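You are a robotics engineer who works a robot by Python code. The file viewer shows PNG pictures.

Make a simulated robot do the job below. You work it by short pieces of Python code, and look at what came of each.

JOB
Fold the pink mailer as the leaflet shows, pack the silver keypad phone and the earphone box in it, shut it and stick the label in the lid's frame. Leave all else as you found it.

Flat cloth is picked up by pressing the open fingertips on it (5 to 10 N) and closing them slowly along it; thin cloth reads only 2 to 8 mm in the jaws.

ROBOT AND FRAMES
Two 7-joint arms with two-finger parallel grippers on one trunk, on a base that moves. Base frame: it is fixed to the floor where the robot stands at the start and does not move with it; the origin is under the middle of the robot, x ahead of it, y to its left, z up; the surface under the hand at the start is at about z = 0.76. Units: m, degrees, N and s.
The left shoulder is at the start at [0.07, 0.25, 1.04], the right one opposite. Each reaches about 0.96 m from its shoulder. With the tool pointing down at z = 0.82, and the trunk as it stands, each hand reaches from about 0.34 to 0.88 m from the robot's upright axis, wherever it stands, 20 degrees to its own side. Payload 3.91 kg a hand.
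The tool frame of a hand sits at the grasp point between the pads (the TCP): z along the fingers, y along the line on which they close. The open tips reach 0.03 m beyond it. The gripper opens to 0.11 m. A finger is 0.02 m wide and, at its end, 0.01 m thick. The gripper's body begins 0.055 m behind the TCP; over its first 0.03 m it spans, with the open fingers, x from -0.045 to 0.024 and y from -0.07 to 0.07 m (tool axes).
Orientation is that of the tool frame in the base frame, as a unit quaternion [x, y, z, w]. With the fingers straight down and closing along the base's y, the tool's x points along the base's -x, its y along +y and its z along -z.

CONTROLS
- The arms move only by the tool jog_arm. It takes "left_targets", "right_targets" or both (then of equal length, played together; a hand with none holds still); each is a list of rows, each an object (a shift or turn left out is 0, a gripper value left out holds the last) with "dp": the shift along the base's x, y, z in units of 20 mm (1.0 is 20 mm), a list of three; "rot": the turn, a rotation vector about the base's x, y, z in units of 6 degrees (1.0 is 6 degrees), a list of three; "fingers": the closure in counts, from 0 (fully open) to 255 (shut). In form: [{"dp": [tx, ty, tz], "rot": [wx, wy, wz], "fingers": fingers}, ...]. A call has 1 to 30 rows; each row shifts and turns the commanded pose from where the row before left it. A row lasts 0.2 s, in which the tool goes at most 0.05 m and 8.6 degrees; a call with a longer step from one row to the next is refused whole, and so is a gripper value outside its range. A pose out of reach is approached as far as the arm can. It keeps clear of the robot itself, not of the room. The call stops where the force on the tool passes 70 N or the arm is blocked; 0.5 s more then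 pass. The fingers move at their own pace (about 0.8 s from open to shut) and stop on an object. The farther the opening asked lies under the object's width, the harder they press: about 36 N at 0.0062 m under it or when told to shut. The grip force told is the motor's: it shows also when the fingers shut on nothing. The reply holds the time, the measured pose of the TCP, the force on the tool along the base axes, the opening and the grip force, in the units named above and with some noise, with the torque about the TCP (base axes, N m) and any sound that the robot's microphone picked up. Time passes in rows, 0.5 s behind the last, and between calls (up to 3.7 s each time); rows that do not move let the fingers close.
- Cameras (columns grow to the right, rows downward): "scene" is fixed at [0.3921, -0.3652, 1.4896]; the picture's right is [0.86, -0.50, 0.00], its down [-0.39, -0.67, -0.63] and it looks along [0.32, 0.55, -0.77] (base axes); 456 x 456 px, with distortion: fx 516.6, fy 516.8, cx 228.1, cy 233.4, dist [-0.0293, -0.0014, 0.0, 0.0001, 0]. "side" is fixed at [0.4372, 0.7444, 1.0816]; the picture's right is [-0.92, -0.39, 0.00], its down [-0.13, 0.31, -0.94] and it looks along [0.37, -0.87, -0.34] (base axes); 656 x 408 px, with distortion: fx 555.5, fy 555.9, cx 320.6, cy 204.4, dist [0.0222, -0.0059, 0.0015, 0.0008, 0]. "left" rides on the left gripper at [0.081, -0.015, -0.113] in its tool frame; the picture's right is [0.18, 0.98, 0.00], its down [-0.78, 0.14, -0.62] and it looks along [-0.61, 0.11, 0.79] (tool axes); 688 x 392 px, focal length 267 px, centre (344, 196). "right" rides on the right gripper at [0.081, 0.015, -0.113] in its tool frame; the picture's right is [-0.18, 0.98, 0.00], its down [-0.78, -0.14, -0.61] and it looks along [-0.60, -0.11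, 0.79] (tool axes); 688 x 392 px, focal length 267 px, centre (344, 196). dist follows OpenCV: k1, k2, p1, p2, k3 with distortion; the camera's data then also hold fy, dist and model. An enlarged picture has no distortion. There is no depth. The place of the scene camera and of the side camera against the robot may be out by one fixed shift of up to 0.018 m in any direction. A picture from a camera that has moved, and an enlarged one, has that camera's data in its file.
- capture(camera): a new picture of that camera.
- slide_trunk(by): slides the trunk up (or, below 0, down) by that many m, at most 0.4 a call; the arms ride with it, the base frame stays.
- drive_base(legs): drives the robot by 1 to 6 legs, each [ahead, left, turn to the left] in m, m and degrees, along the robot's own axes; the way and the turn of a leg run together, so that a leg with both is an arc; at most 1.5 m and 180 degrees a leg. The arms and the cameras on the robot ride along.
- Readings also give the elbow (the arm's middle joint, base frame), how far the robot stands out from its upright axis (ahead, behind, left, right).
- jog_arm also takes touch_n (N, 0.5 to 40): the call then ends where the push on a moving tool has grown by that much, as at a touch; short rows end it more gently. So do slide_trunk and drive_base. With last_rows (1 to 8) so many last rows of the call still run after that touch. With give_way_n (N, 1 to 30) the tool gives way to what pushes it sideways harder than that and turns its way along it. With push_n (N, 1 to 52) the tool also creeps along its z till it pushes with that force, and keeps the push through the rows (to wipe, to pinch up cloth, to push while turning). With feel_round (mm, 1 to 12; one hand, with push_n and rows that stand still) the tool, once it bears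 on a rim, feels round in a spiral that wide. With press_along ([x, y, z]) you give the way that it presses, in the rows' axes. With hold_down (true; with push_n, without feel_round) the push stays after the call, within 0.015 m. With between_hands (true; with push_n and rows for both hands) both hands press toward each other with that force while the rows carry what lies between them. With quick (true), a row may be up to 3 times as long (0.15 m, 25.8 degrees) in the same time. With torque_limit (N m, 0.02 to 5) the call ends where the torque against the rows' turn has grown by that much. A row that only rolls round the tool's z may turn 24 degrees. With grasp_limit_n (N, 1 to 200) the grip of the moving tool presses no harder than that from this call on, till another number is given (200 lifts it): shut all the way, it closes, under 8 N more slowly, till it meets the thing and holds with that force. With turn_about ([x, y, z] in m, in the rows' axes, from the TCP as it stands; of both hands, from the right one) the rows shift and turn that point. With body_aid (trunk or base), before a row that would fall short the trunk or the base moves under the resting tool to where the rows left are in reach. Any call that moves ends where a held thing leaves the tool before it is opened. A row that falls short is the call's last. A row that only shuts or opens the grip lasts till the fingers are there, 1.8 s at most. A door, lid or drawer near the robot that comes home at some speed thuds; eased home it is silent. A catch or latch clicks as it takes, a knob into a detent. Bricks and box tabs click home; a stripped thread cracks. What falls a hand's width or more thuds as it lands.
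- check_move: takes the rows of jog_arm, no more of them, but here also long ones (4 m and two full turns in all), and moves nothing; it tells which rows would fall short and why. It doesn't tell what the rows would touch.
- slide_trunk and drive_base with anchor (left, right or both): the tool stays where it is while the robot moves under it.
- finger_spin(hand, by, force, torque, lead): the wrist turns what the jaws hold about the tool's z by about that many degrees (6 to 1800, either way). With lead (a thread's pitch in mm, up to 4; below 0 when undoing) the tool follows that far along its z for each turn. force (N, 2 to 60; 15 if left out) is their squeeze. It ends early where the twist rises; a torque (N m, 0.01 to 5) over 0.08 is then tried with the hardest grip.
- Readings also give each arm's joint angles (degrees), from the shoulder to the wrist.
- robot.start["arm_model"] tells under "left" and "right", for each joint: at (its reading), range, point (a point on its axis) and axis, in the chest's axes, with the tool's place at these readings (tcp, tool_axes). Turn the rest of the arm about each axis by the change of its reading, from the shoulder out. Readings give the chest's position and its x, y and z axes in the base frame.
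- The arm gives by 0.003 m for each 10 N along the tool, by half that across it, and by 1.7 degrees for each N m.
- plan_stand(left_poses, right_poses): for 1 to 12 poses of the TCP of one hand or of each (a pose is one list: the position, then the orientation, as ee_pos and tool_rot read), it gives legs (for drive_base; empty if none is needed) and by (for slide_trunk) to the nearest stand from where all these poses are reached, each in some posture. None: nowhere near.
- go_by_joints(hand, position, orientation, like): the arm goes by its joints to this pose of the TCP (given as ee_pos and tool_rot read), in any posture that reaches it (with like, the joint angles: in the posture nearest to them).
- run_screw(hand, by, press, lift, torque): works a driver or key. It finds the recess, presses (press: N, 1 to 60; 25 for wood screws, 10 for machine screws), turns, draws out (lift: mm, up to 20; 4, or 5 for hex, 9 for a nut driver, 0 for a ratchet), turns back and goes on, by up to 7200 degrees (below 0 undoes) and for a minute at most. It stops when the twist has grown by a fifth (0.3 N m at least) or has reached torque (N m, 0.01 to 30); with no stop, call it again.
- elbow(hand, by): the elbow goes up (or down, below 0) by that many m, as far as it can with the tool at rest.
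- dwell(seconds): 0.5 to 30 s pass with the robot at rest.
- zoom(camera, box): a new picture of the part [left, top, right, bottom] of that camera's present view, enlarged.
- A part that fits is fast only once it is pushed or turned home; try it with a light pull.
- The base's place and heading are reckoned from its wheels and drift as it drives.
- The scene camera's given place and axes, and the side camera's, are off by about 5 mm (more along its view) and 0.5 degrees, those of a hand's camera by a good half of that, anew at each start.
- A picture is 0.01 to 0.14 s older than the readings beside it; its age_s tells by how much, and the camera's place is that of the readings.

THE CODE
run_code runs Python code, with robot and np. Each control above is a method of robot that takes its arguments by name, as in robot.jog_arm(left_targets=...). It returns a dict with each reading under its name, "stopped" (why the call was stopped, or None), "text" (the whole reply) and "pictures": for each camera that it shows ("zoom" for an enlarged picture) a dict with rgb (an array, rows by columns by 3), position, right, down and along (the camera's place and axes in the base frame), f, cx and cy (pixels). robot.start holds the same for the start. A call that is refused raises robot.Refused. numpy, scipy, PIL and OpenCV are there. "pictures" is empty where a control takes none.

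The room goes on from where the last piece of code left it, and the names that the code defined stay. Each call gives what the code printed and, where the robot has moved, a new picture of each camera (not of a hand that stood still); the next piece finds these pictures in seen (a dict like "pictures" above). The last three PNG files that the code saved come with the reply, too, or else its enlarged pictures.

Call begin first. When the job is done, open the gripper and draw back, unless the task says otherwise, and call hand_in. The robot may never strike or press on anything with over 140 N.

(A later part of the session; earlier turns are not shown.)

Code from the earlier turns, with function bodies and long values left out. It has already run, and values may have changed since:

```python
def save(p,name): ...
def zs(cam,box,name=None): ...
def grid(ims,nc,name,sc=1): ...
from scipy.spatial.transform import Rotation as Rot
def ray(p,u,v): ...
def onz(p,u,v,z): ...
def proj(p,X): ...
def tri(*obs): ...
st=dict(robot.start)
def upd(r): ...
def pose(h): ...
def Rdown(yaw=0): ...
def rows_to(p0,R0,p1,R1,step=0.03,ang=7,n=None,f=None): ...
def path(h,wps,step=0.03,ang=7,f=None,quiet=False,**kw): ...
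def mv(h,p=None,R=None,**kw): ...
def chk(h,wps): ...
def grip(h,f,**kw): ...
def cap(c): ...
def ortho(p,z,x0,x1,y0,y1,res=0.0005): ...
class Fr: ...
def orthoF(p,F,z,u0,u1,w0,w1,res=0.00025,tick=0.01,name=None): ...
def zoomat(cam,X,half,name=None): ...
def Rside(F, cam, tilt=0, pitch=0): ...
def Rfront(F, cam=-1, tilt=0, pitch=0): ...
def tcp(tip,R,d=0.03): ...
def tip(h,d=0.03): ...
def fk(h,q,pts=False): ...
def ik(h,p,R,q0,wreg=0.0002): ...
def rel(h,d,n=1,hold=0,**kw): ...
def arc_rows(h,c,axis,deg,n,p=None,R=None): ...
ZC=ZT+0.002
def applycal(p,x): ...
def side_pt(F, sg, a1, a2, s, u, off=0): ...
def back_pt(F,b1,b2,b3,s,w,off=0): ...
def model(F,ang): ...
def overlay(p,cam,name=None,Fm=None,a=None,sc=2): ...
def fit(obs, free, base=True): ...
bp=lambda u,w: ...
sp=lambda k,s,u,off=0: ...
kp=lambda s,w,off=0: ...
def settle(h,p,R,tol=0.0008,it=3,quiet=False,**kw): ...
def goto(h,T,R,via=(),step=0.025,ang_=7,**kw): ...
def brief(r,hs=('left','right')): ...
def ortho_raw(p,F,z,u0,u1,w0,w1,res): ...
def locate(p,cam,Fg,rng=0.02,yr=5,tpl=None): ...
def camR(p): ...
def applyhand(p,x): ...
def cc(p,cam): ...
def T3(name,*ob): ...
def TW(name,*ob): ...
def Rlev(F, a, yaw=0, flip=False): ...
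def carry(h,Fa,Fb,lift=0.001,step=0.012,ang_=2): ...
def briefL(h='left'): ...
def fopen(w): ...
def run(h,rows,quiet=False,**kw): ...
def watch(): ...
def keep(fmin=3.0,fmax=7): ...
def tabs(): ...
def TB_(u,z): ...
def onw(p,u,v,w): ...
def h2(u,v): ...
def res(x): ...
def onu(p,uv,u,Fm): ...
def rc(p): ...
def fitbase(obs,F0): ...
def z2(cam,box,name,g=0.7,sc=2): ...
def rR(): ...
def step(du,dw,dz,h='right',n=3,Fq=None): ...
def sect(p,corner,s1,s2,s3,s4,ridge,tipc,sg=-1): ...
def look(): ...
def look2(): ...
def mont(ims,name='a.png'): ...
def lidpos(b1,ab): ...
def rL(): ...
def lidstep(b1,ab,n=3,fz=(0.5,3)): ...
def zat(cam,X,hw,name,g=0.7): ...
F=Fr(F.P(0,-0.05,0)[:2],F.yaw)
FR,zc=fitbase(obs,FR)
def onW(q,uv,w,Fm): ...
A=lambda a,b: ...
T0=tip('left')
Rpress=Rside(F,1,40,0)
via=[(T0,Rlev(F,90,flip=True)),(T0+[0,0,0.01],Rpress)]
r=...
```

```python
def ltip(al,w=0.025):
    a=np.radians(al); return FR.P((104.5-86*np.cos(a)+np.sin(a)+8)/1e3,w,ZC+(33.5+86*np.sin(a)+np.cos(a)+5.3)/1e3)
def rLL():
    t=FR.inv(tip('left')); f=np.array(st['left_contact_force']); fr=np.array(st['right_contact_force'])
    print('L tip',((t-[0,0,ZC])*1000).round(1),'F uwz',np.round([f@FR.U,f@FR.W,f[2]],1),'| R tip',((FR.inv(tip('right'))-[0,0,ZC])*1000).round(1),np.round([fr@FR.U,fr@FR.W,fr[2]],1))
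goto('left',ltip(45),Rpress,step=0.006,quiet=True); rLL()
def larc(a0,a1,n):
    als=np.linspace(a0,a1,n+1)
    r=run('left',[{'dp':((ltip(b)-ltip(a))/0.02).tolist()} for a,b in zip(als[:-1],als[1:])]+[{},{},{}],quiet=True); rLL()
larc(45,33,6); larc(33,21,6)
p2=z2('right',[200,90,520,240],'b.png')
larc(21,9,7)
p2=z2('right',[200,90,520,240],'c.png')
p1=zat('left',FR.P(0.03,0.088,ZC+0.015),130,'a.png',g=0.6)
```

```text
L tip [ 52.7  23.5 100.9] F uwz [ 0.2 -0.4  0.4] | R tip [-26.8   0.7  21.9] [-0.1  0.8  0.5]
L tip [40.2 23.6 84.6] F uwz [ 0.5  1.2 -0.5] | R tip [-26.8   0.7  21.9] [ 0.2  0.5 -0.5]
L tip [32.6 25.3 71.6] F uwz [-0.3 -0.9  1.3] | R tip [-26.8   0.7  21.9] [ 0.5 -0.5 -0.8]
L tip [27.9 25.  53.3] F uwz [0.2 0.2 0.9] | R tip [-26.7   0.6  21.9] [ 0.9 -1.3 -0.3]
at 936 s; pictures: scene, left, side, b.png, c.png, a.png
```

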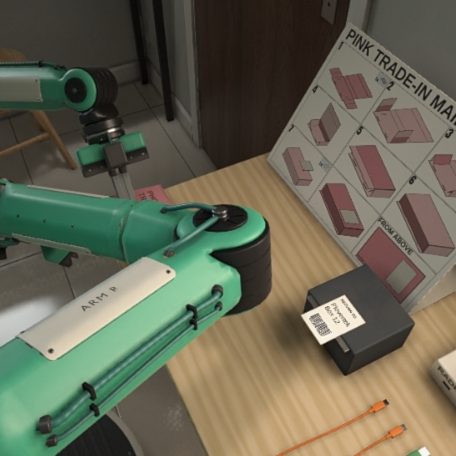

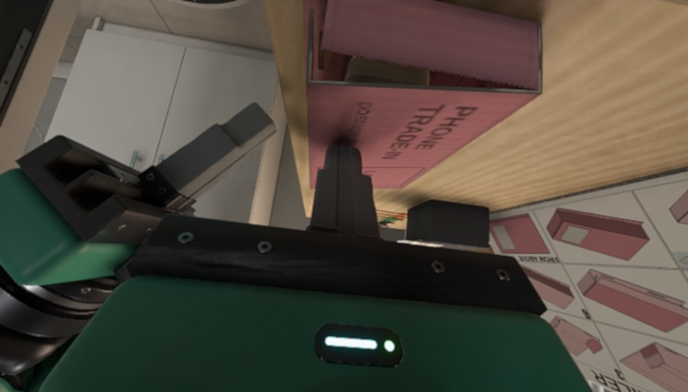

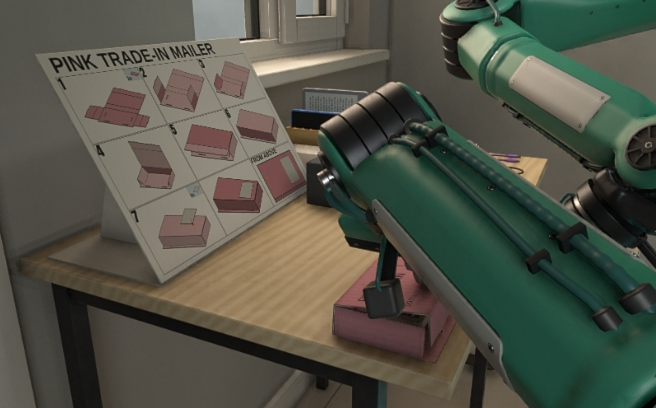

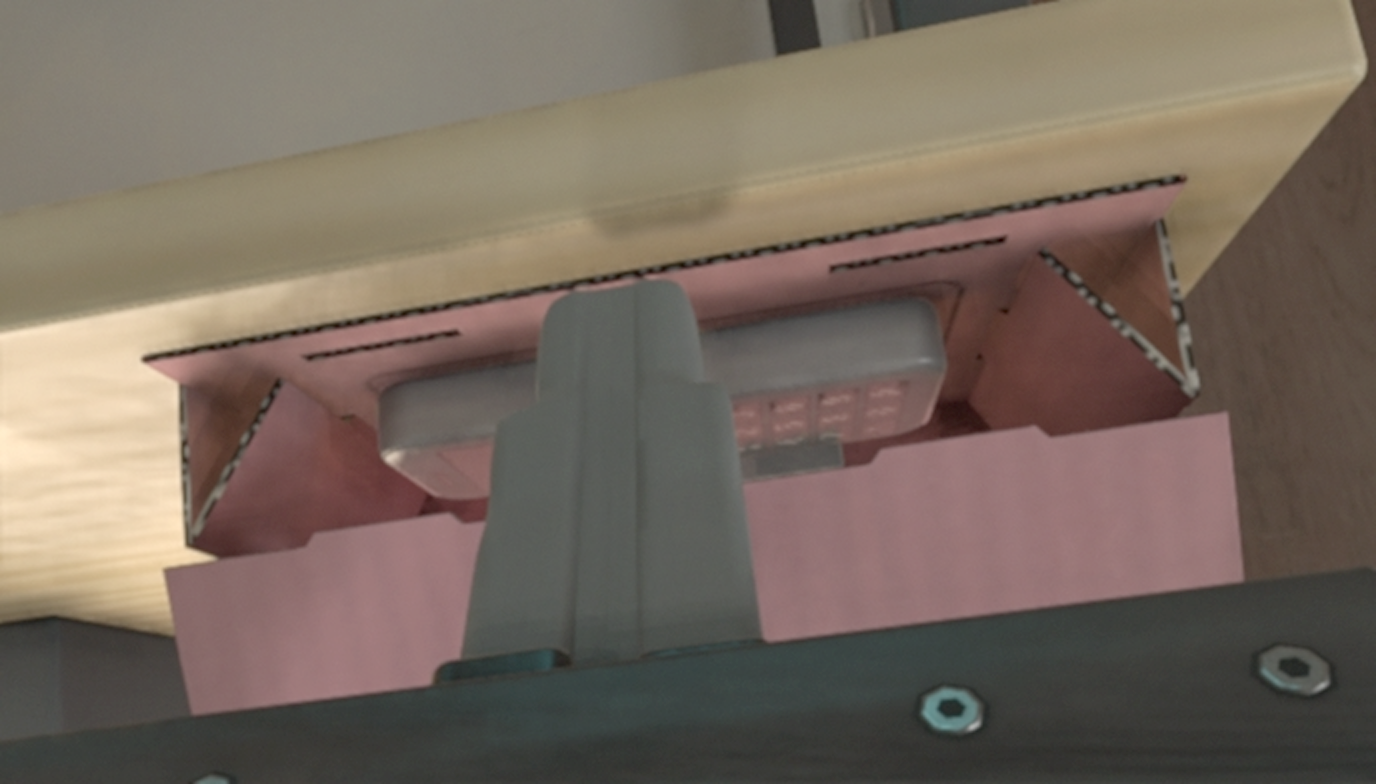

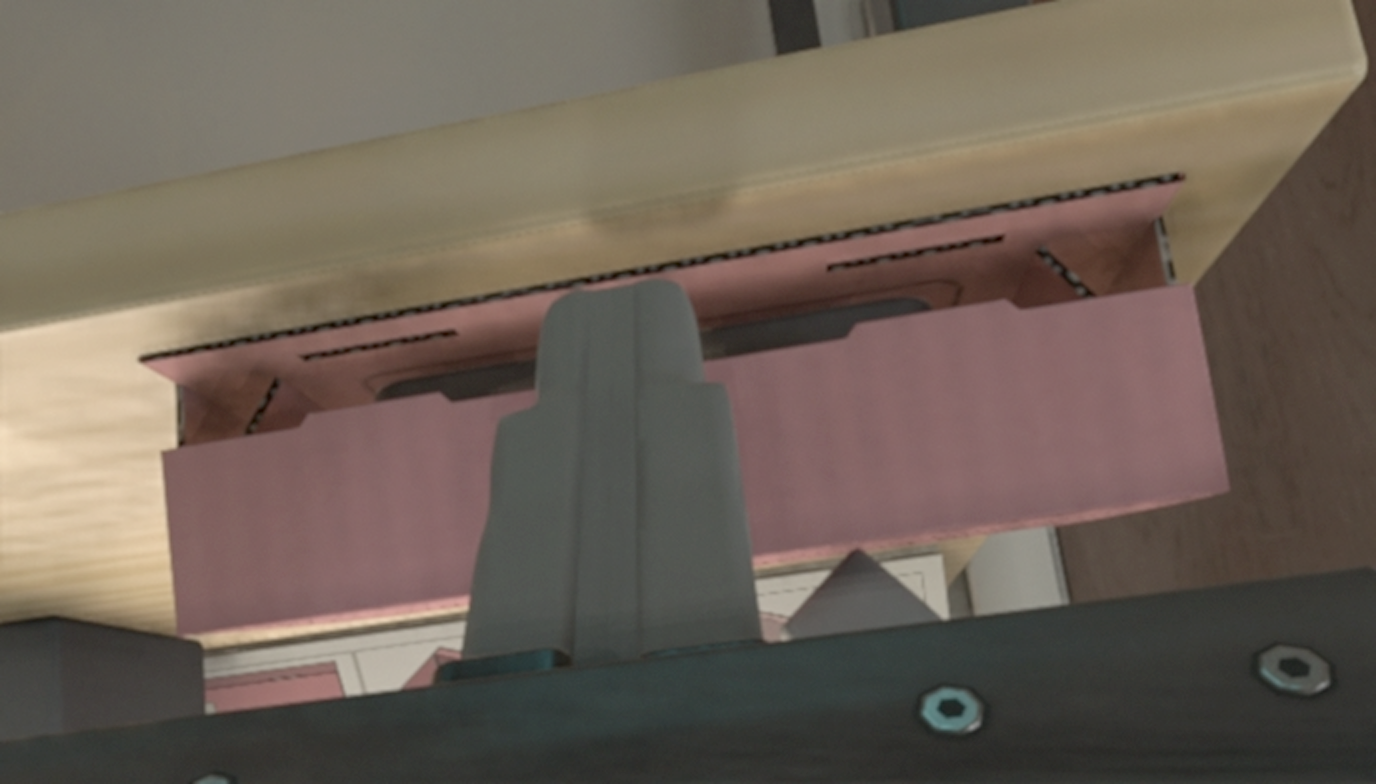

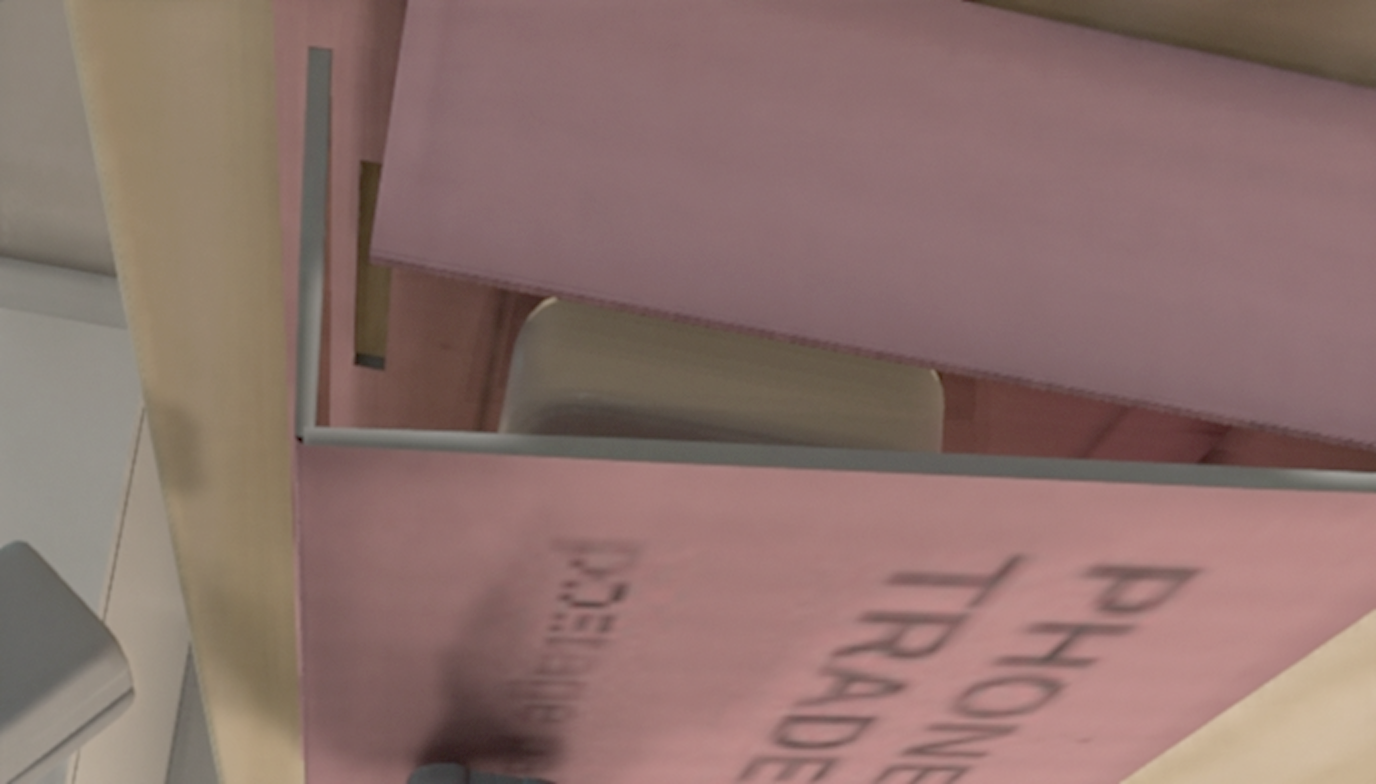

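```python
larc(9,3.5,5)
def endview(name='a.png'): return z2('left',[270,0,390,68],name,g=0.6)
p1=z2('left',[255,0,415,91],'a.png',g=0.6)
p2=z2('right',[210,100,500,265],'b.png')
```

```text
L tip [26.2 23.5 45.9] F uwz [ 0.1 -1.4  0.4] | R tip [-26.8   0.6  21.9] [ 1.1 -0.2 -0.4]
at 938 s; pictures: scene, left, side, a.png, b.png
```

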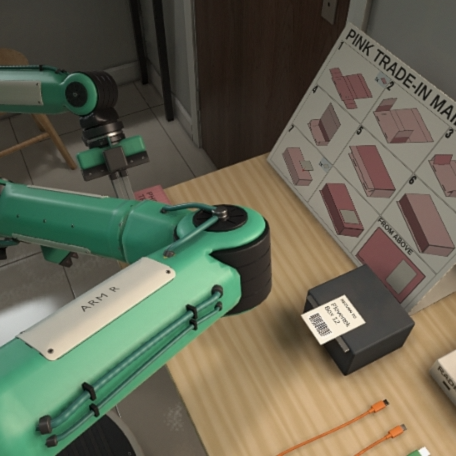

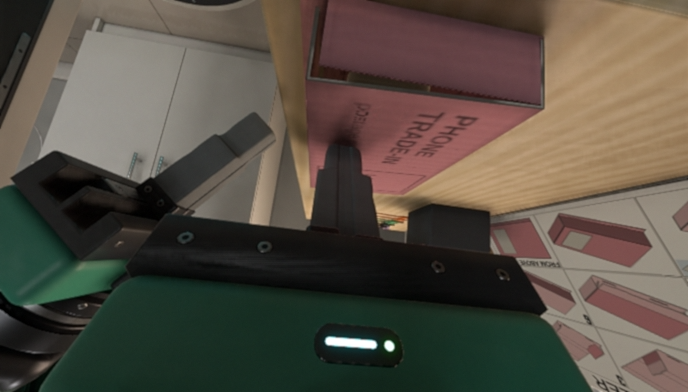

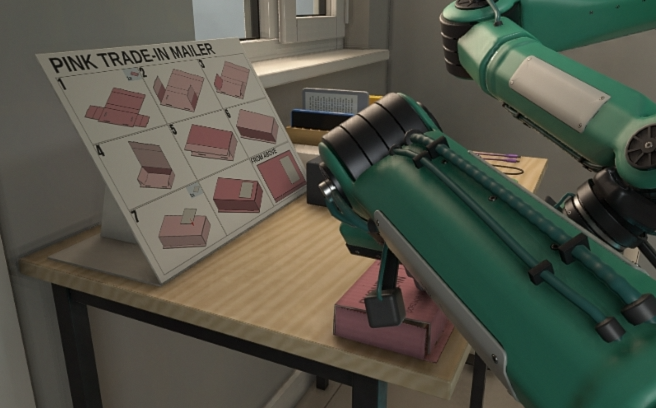

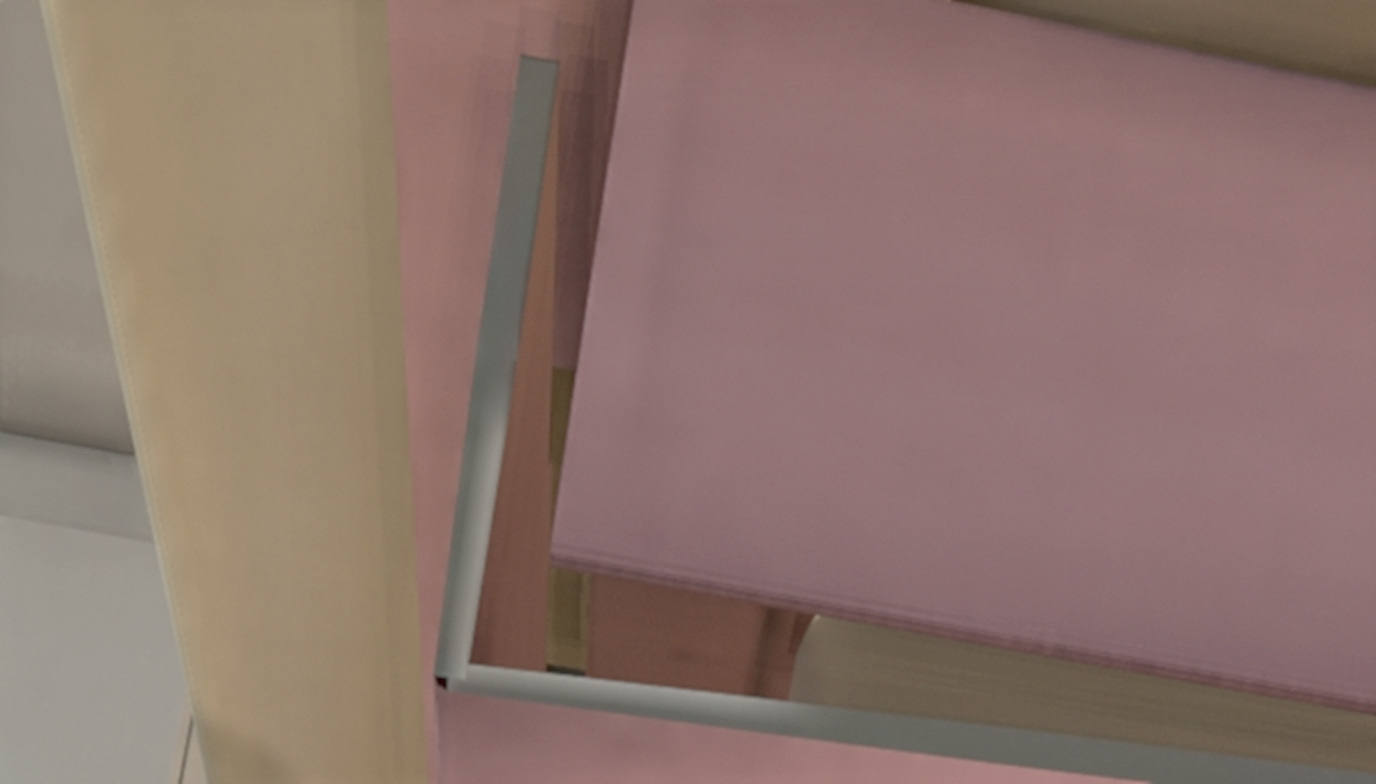

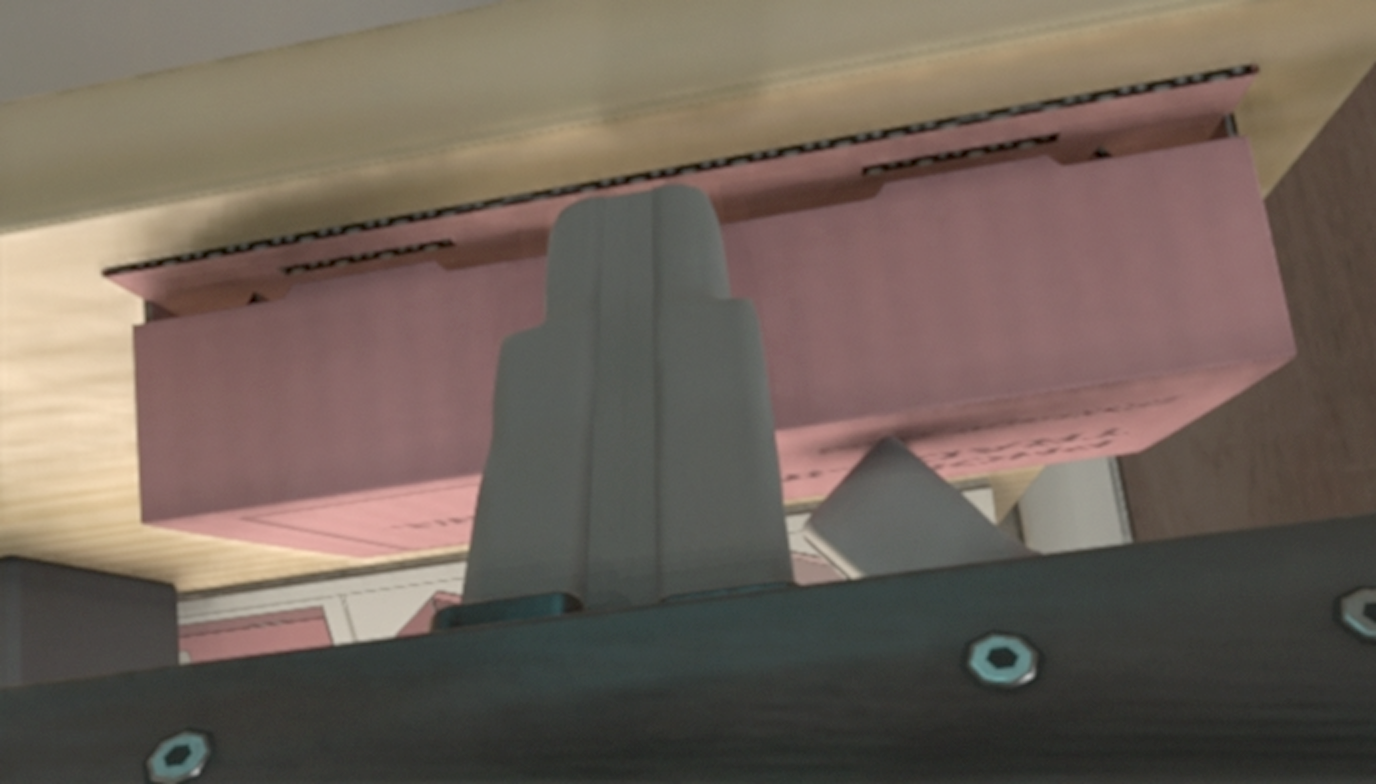

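```python
for i in range(6):
    r=rel('left',[0,0,-0.0008],n=2,hold=3,quiet=True); rLL()
    if st['left_contact_force'][2]>2.8: break
p1=z2('left',[255,0,415,91],'a.png',g=0.6)
p2=z2('right',[210,100,500,265],'b.png')
```

```text
L tip [25.8 23.7 45.2] F uwz [-0.  -0.7  1. ] | R tip [-26.8   0.6  21.9] [-0.6  0.7 -0.7]
L tip [26.9 23.8 44.5] F uwz [-1.2 -0.1 -0.4] | R tip [-26.8   0.7  21.9] [0.2 0.1 0. ]
L tip [26.6 24.1 44. ] F uwz [-0.3  0.1  0.8] | R tip [-26.8   0.6  21.9] [1.1 0.1 0. ]
L tip [26.  25.1 41.6] F uwz [0.3 0.4 1.8] | R tip [-26.8   0.6  21.9] [-0.3  0.4 -0.1]
  SOUND at 943.6 ['heard: click, click']
L tip [26.  25.2 41.3] F uwz [-0.8 -0.1  2. ] | R tip [-26.9   0.6  21.9] [0.8 0.1 0.1]
L tip [26.1 25.2 41.2] F uwz [-1.5  0.5  2.8] | R tip [-26.9   0.6  21.9] [0.4 0.2 0.5]
at 945 s; pictures: scene, left, side, a.png, b.png
```

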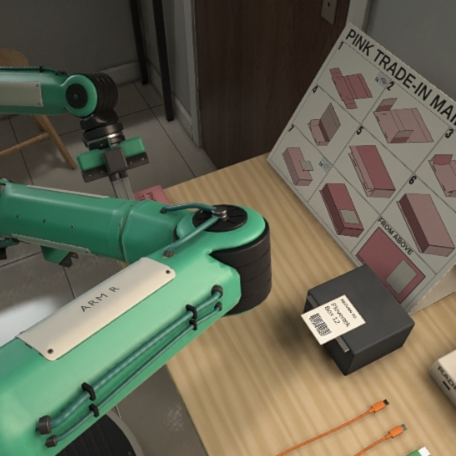

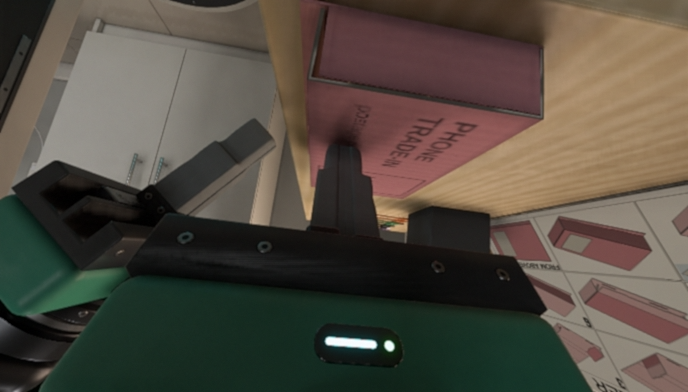

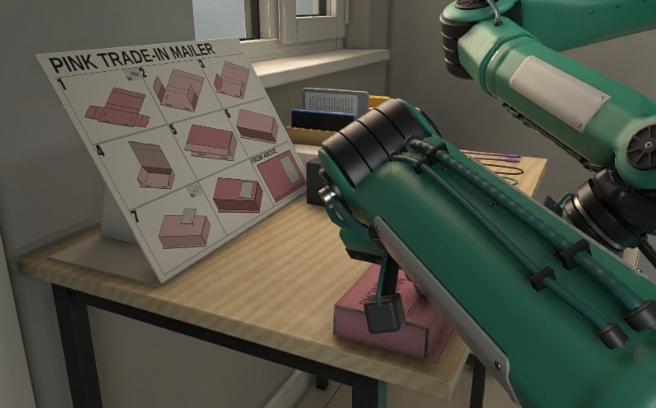

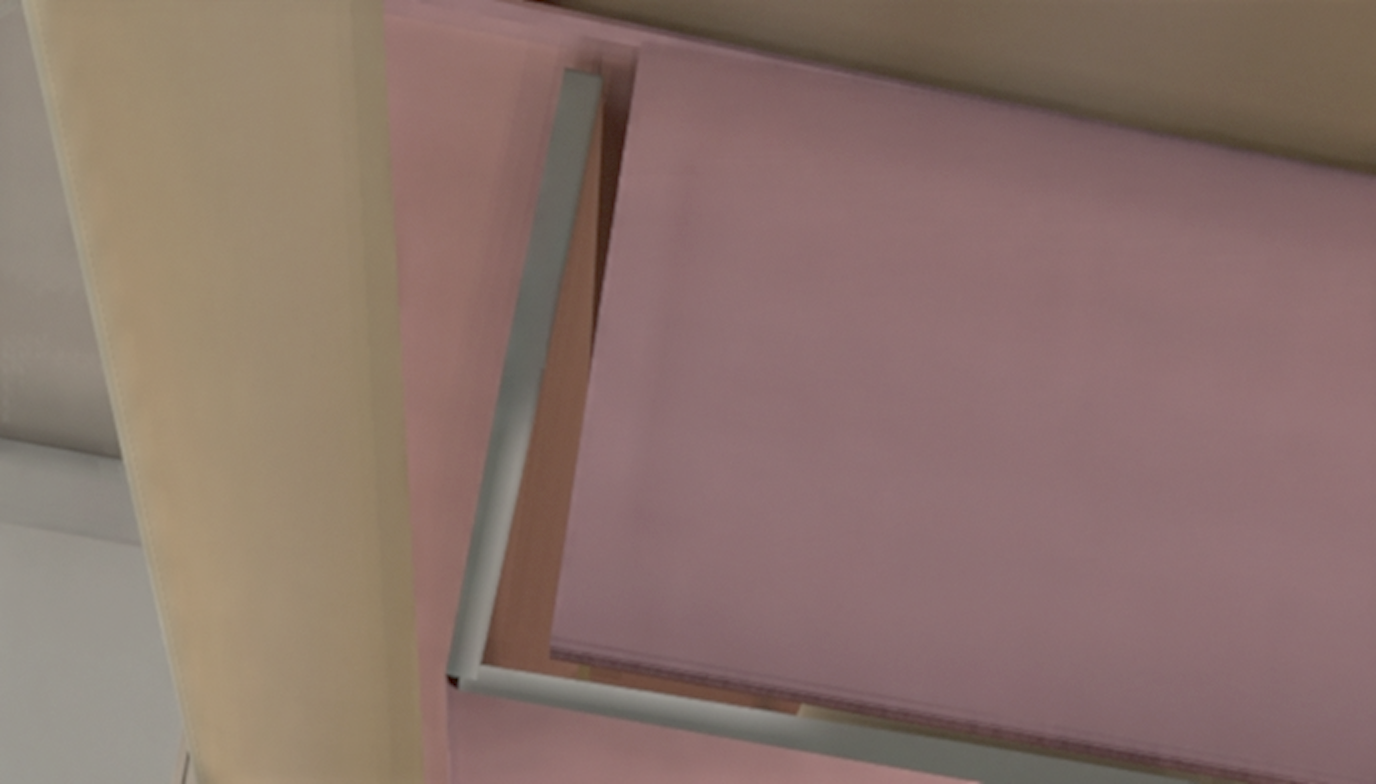

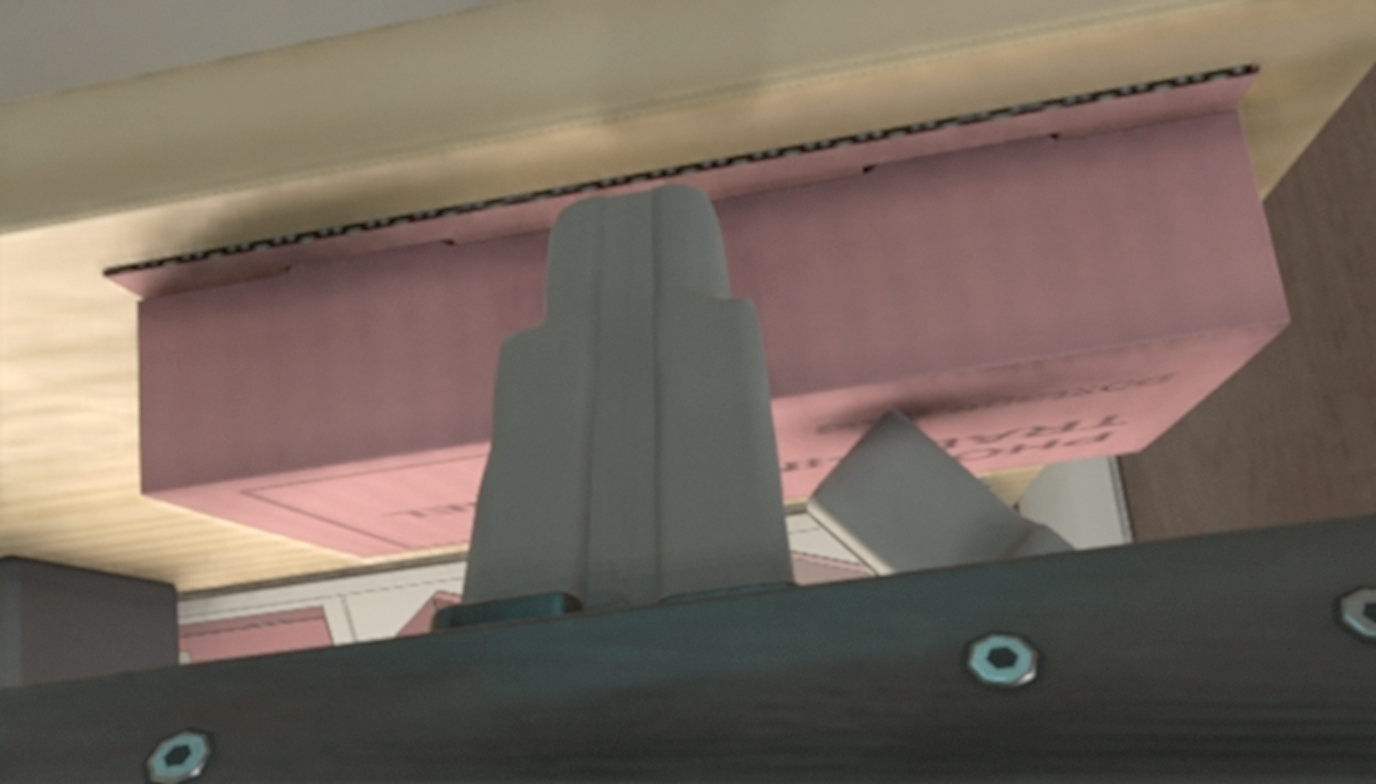

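```python
for i in range(5):
    r=rel('left',[0,0,-0.0006],n=2,hold=3,quiet=True); rLL()
    if st['left_contact_force'][2]>6.5: break
p1=z2('left',[255,0,415,91],'a.png',g=0.6)
r=rel('left',[0,0,0.004],n=6,hold=3,quiet=True); rLL()
r=rel('left',[0,0,0.004],n=4,hold=3,quiet=True); rLL()
r=robot.dwell(seconds=3)
p1=z2('left',[255,0,415,91],'b.png',g=0.6)
p2=z2('right',[210,100,500,265],'c.png')
```

```text
L tip [26.9 24.4 41.7] F uwz [-0.9  1.3  5.8] | R tip [-26.9   0.7  21.9] [-0.4  0.1  0.1]
L tip [26.9 24.5 41.6] F uwz [-1.5 -1.4  8.6] | R tip [-27.    0.5  21.9] [0.6 0.2 0.3]
L tip [26.9 24.2 43.2] F uwz [0.6 0.7 0.2] | R tip [-26.7   0.6  22. ] [ 0.1 -0.3 -0.4]
L tip [24.7 24.  47.2] F uwz [ 0.5 -0.4  0.5] | R tip [-26.8   0.7  21.9] [ 0.3 -0.9  0.1]
at 953 s; pictures: scene, left, side, a.png, b.png, c.png
```

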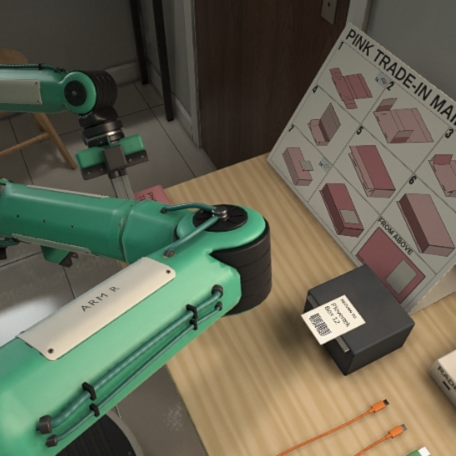

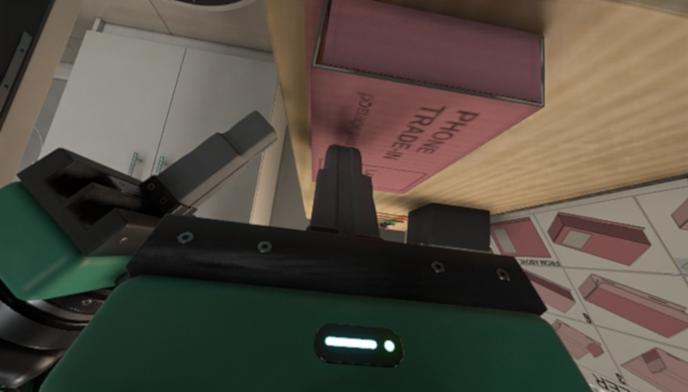

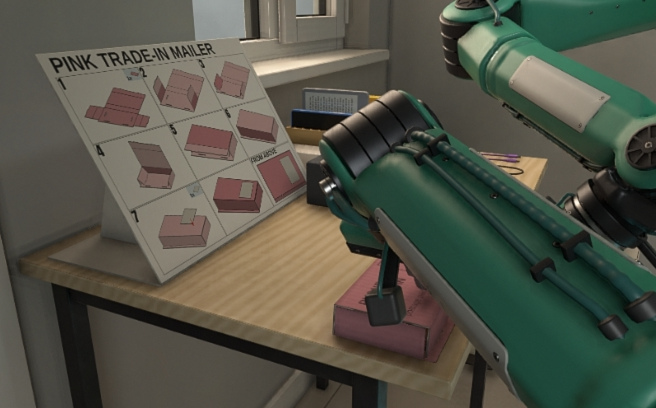

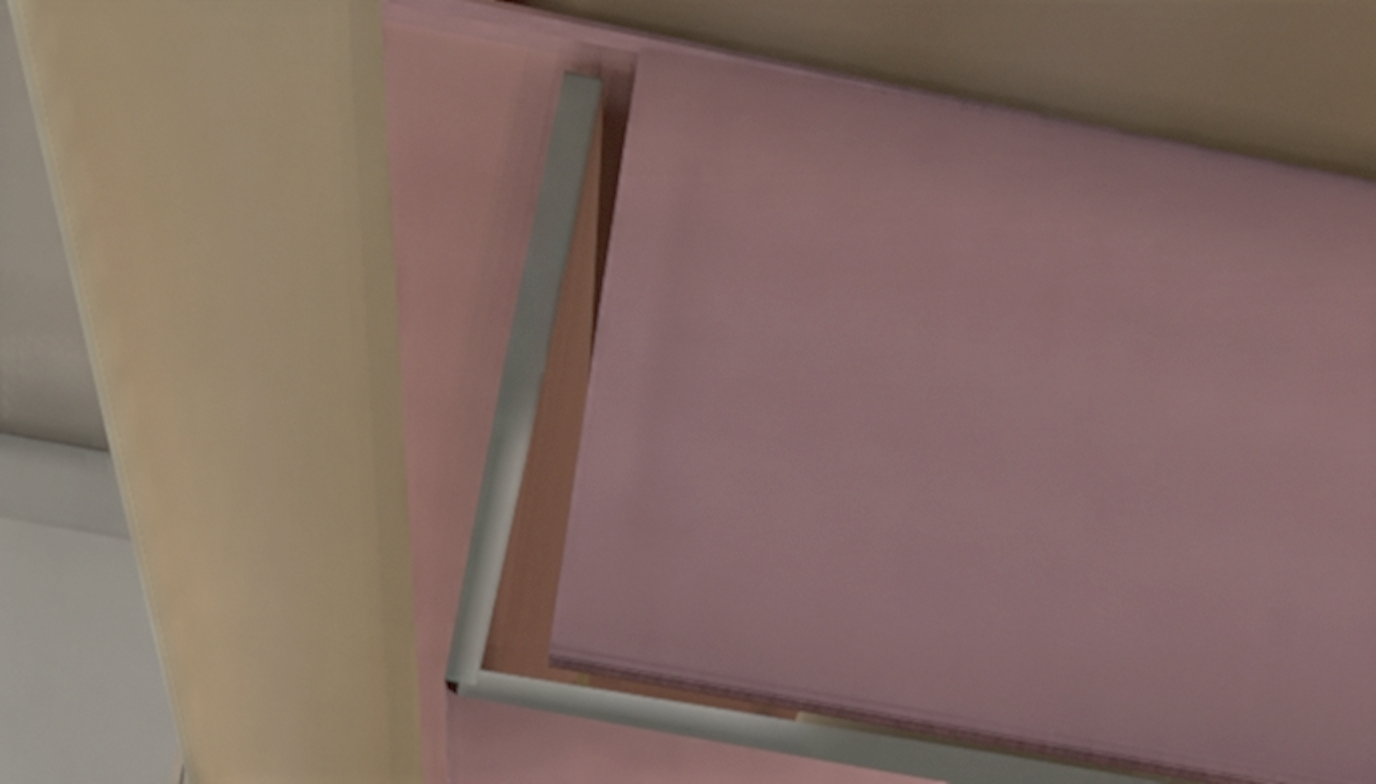

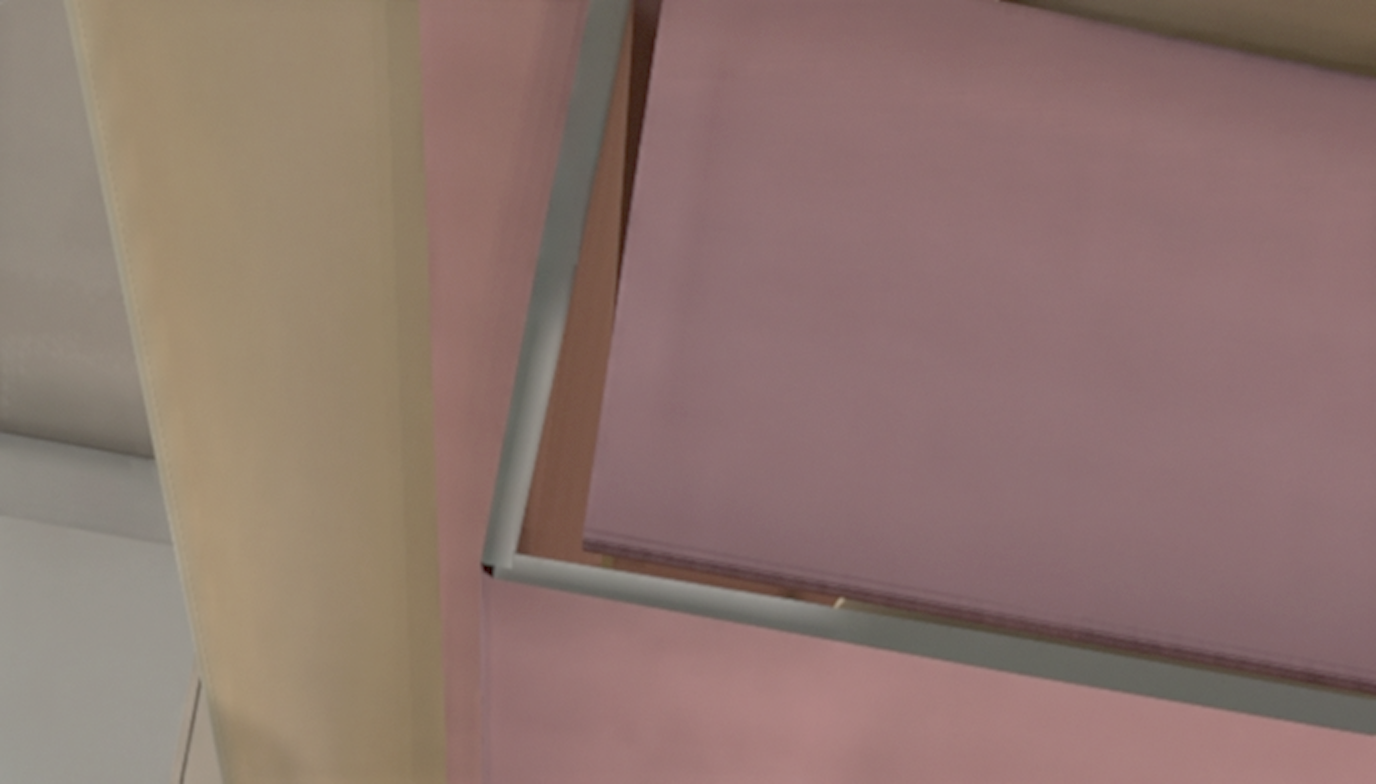

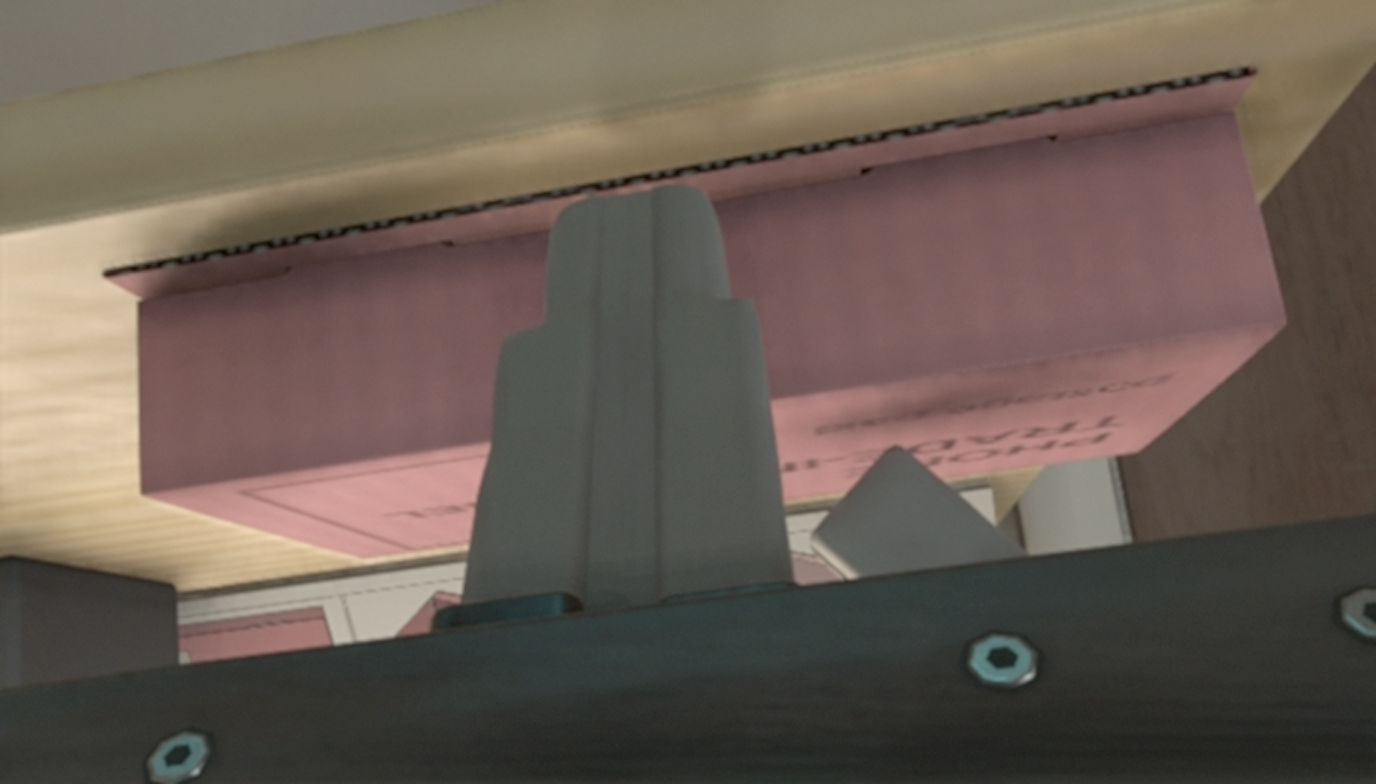

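```python
goto('left',FR.P(0.03,0.12,ZC+0.14),Rpress,via=[(FR.P(0.026,0.03,ZC+0.08),Rpress)],quiet=True)
goto('right',FR.P(0.075,-0.04,ZC+0.075),Rfront(FR,-1,0,0),via=[(FR.P(-0.035,-0.01,ZC+0.07),Rfront(FR,-1,0,-35))],quiet=True)
grip('right',0,quiet=True)
pr=cap('right')
orthoF(rc(pr),FR,ZC+0.0345,-0.01,0.12,-0.10,0.10,res=0.0002,name='a.png')
pC=zat('scene',np.array([0.70,-0.12,0.83]),55,'b.png',g=0.9)
pS=zat('side',np.array([0.70,-0.12,0.83]),60,'c.png',g=0.9)
```

```text
at 962 s; pictures: scene, right, left, side, a.png, b.png, c.png
```

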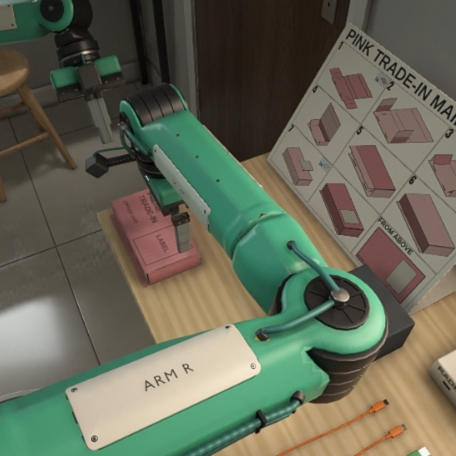

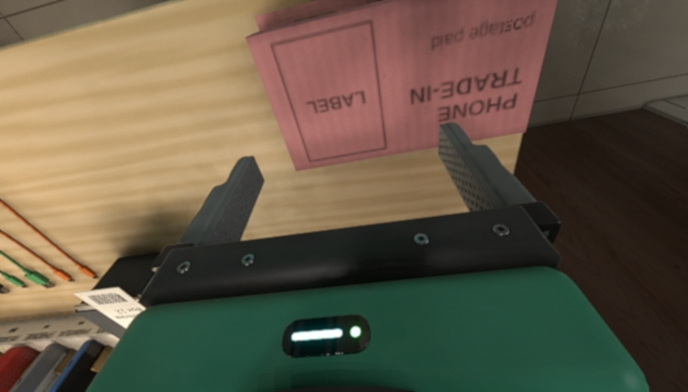

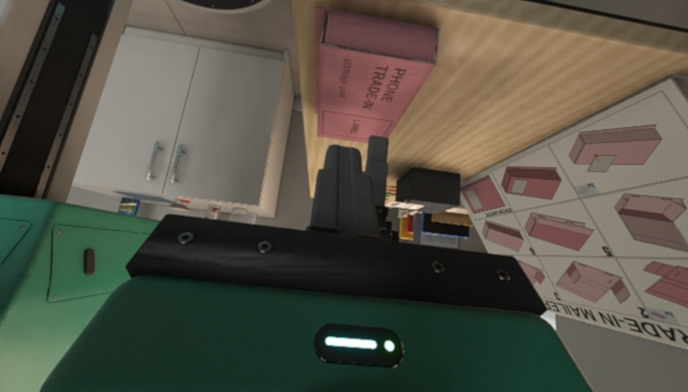

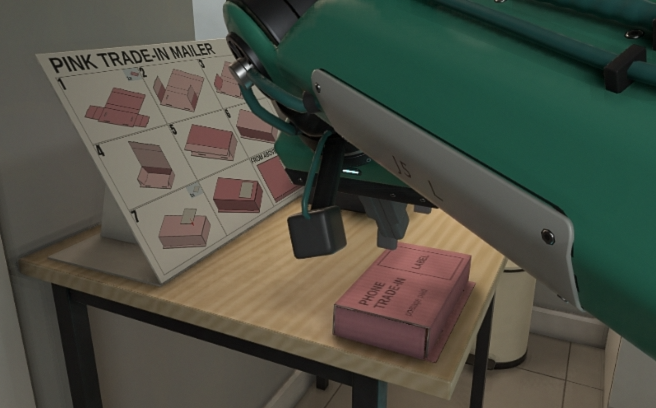

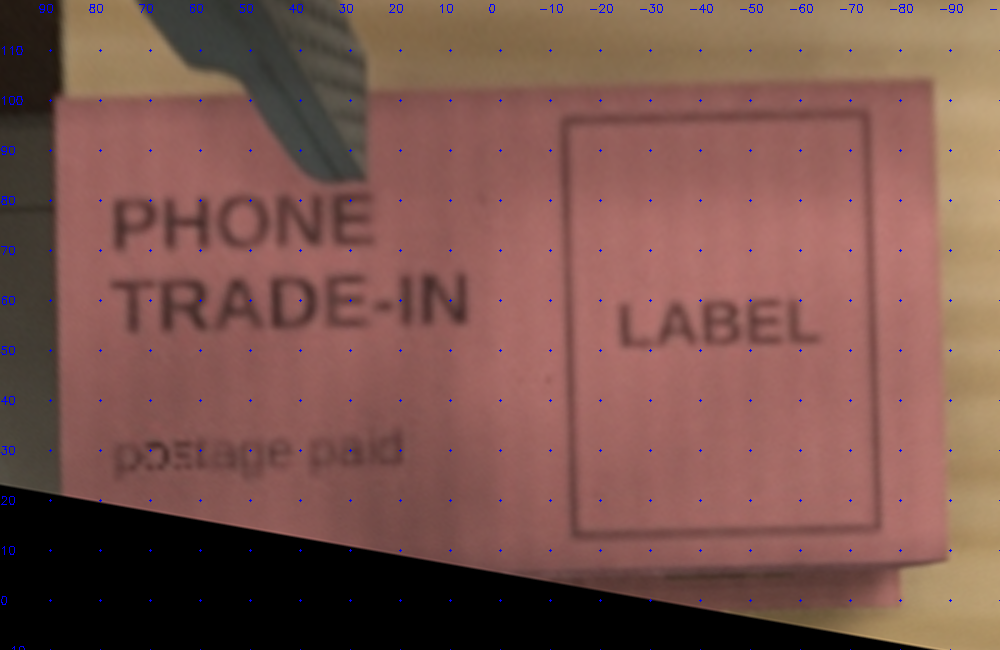

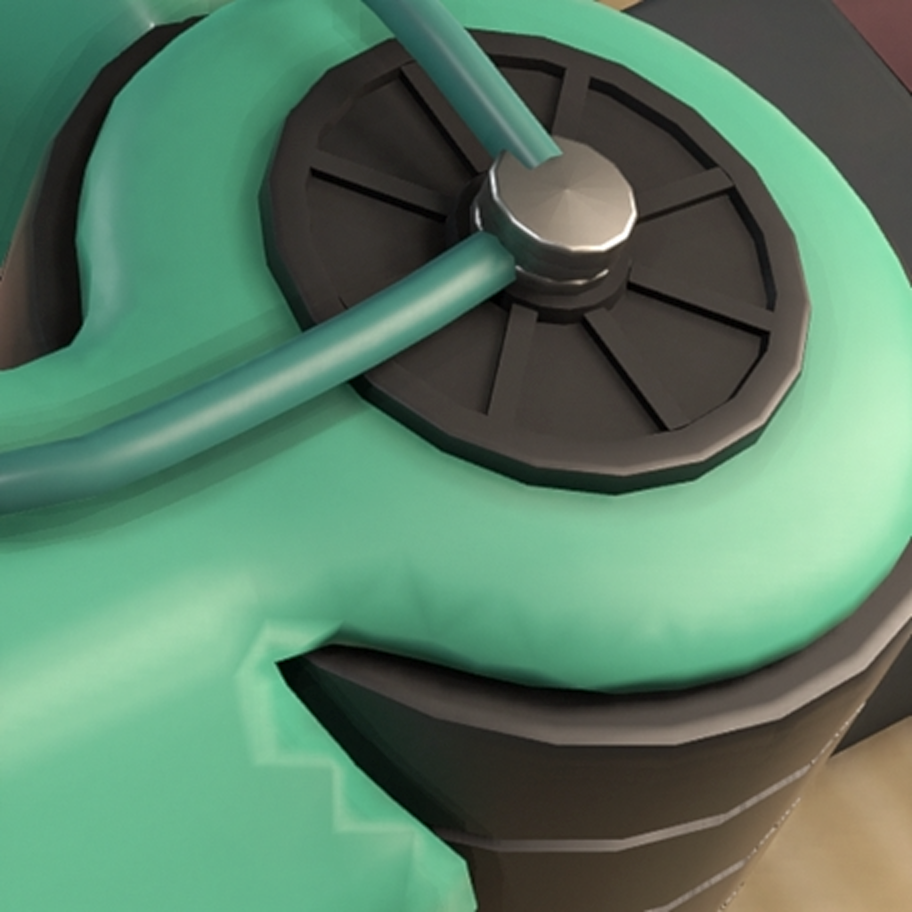

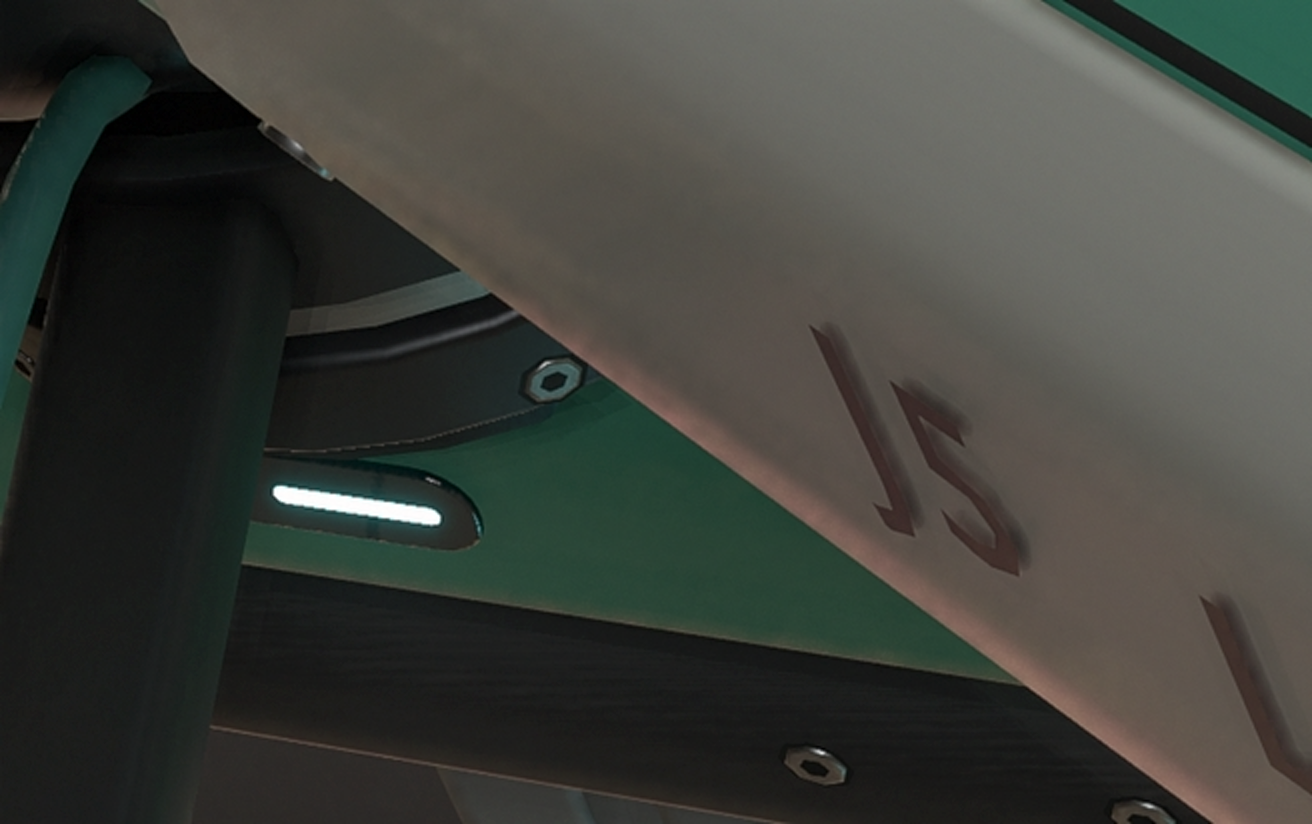

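```python
goto('left',np.array([0.50,0.42,1.02]),Rside(F,1,10,0),quiet=True)
goto('right',np.array([0.71,-0.12,0.875]),Rdown(-5),via=[(FR.P(0.075,-0.06,ZC+0.14),Rdown(-5)),(np.array([0.68,-0.10,0.90]),Rdown(-5))],quiet=True)
pr=cap('right')
pR1=z2('right',[180,0,520,194],'a.png',g=1)
pS=zat('side',np.array([0.70,-0.12,0.83]),60,'c.png',g=0.9)
```

```text
at 971 s; pictures: scene, right, left, side, a.png, c.png
```

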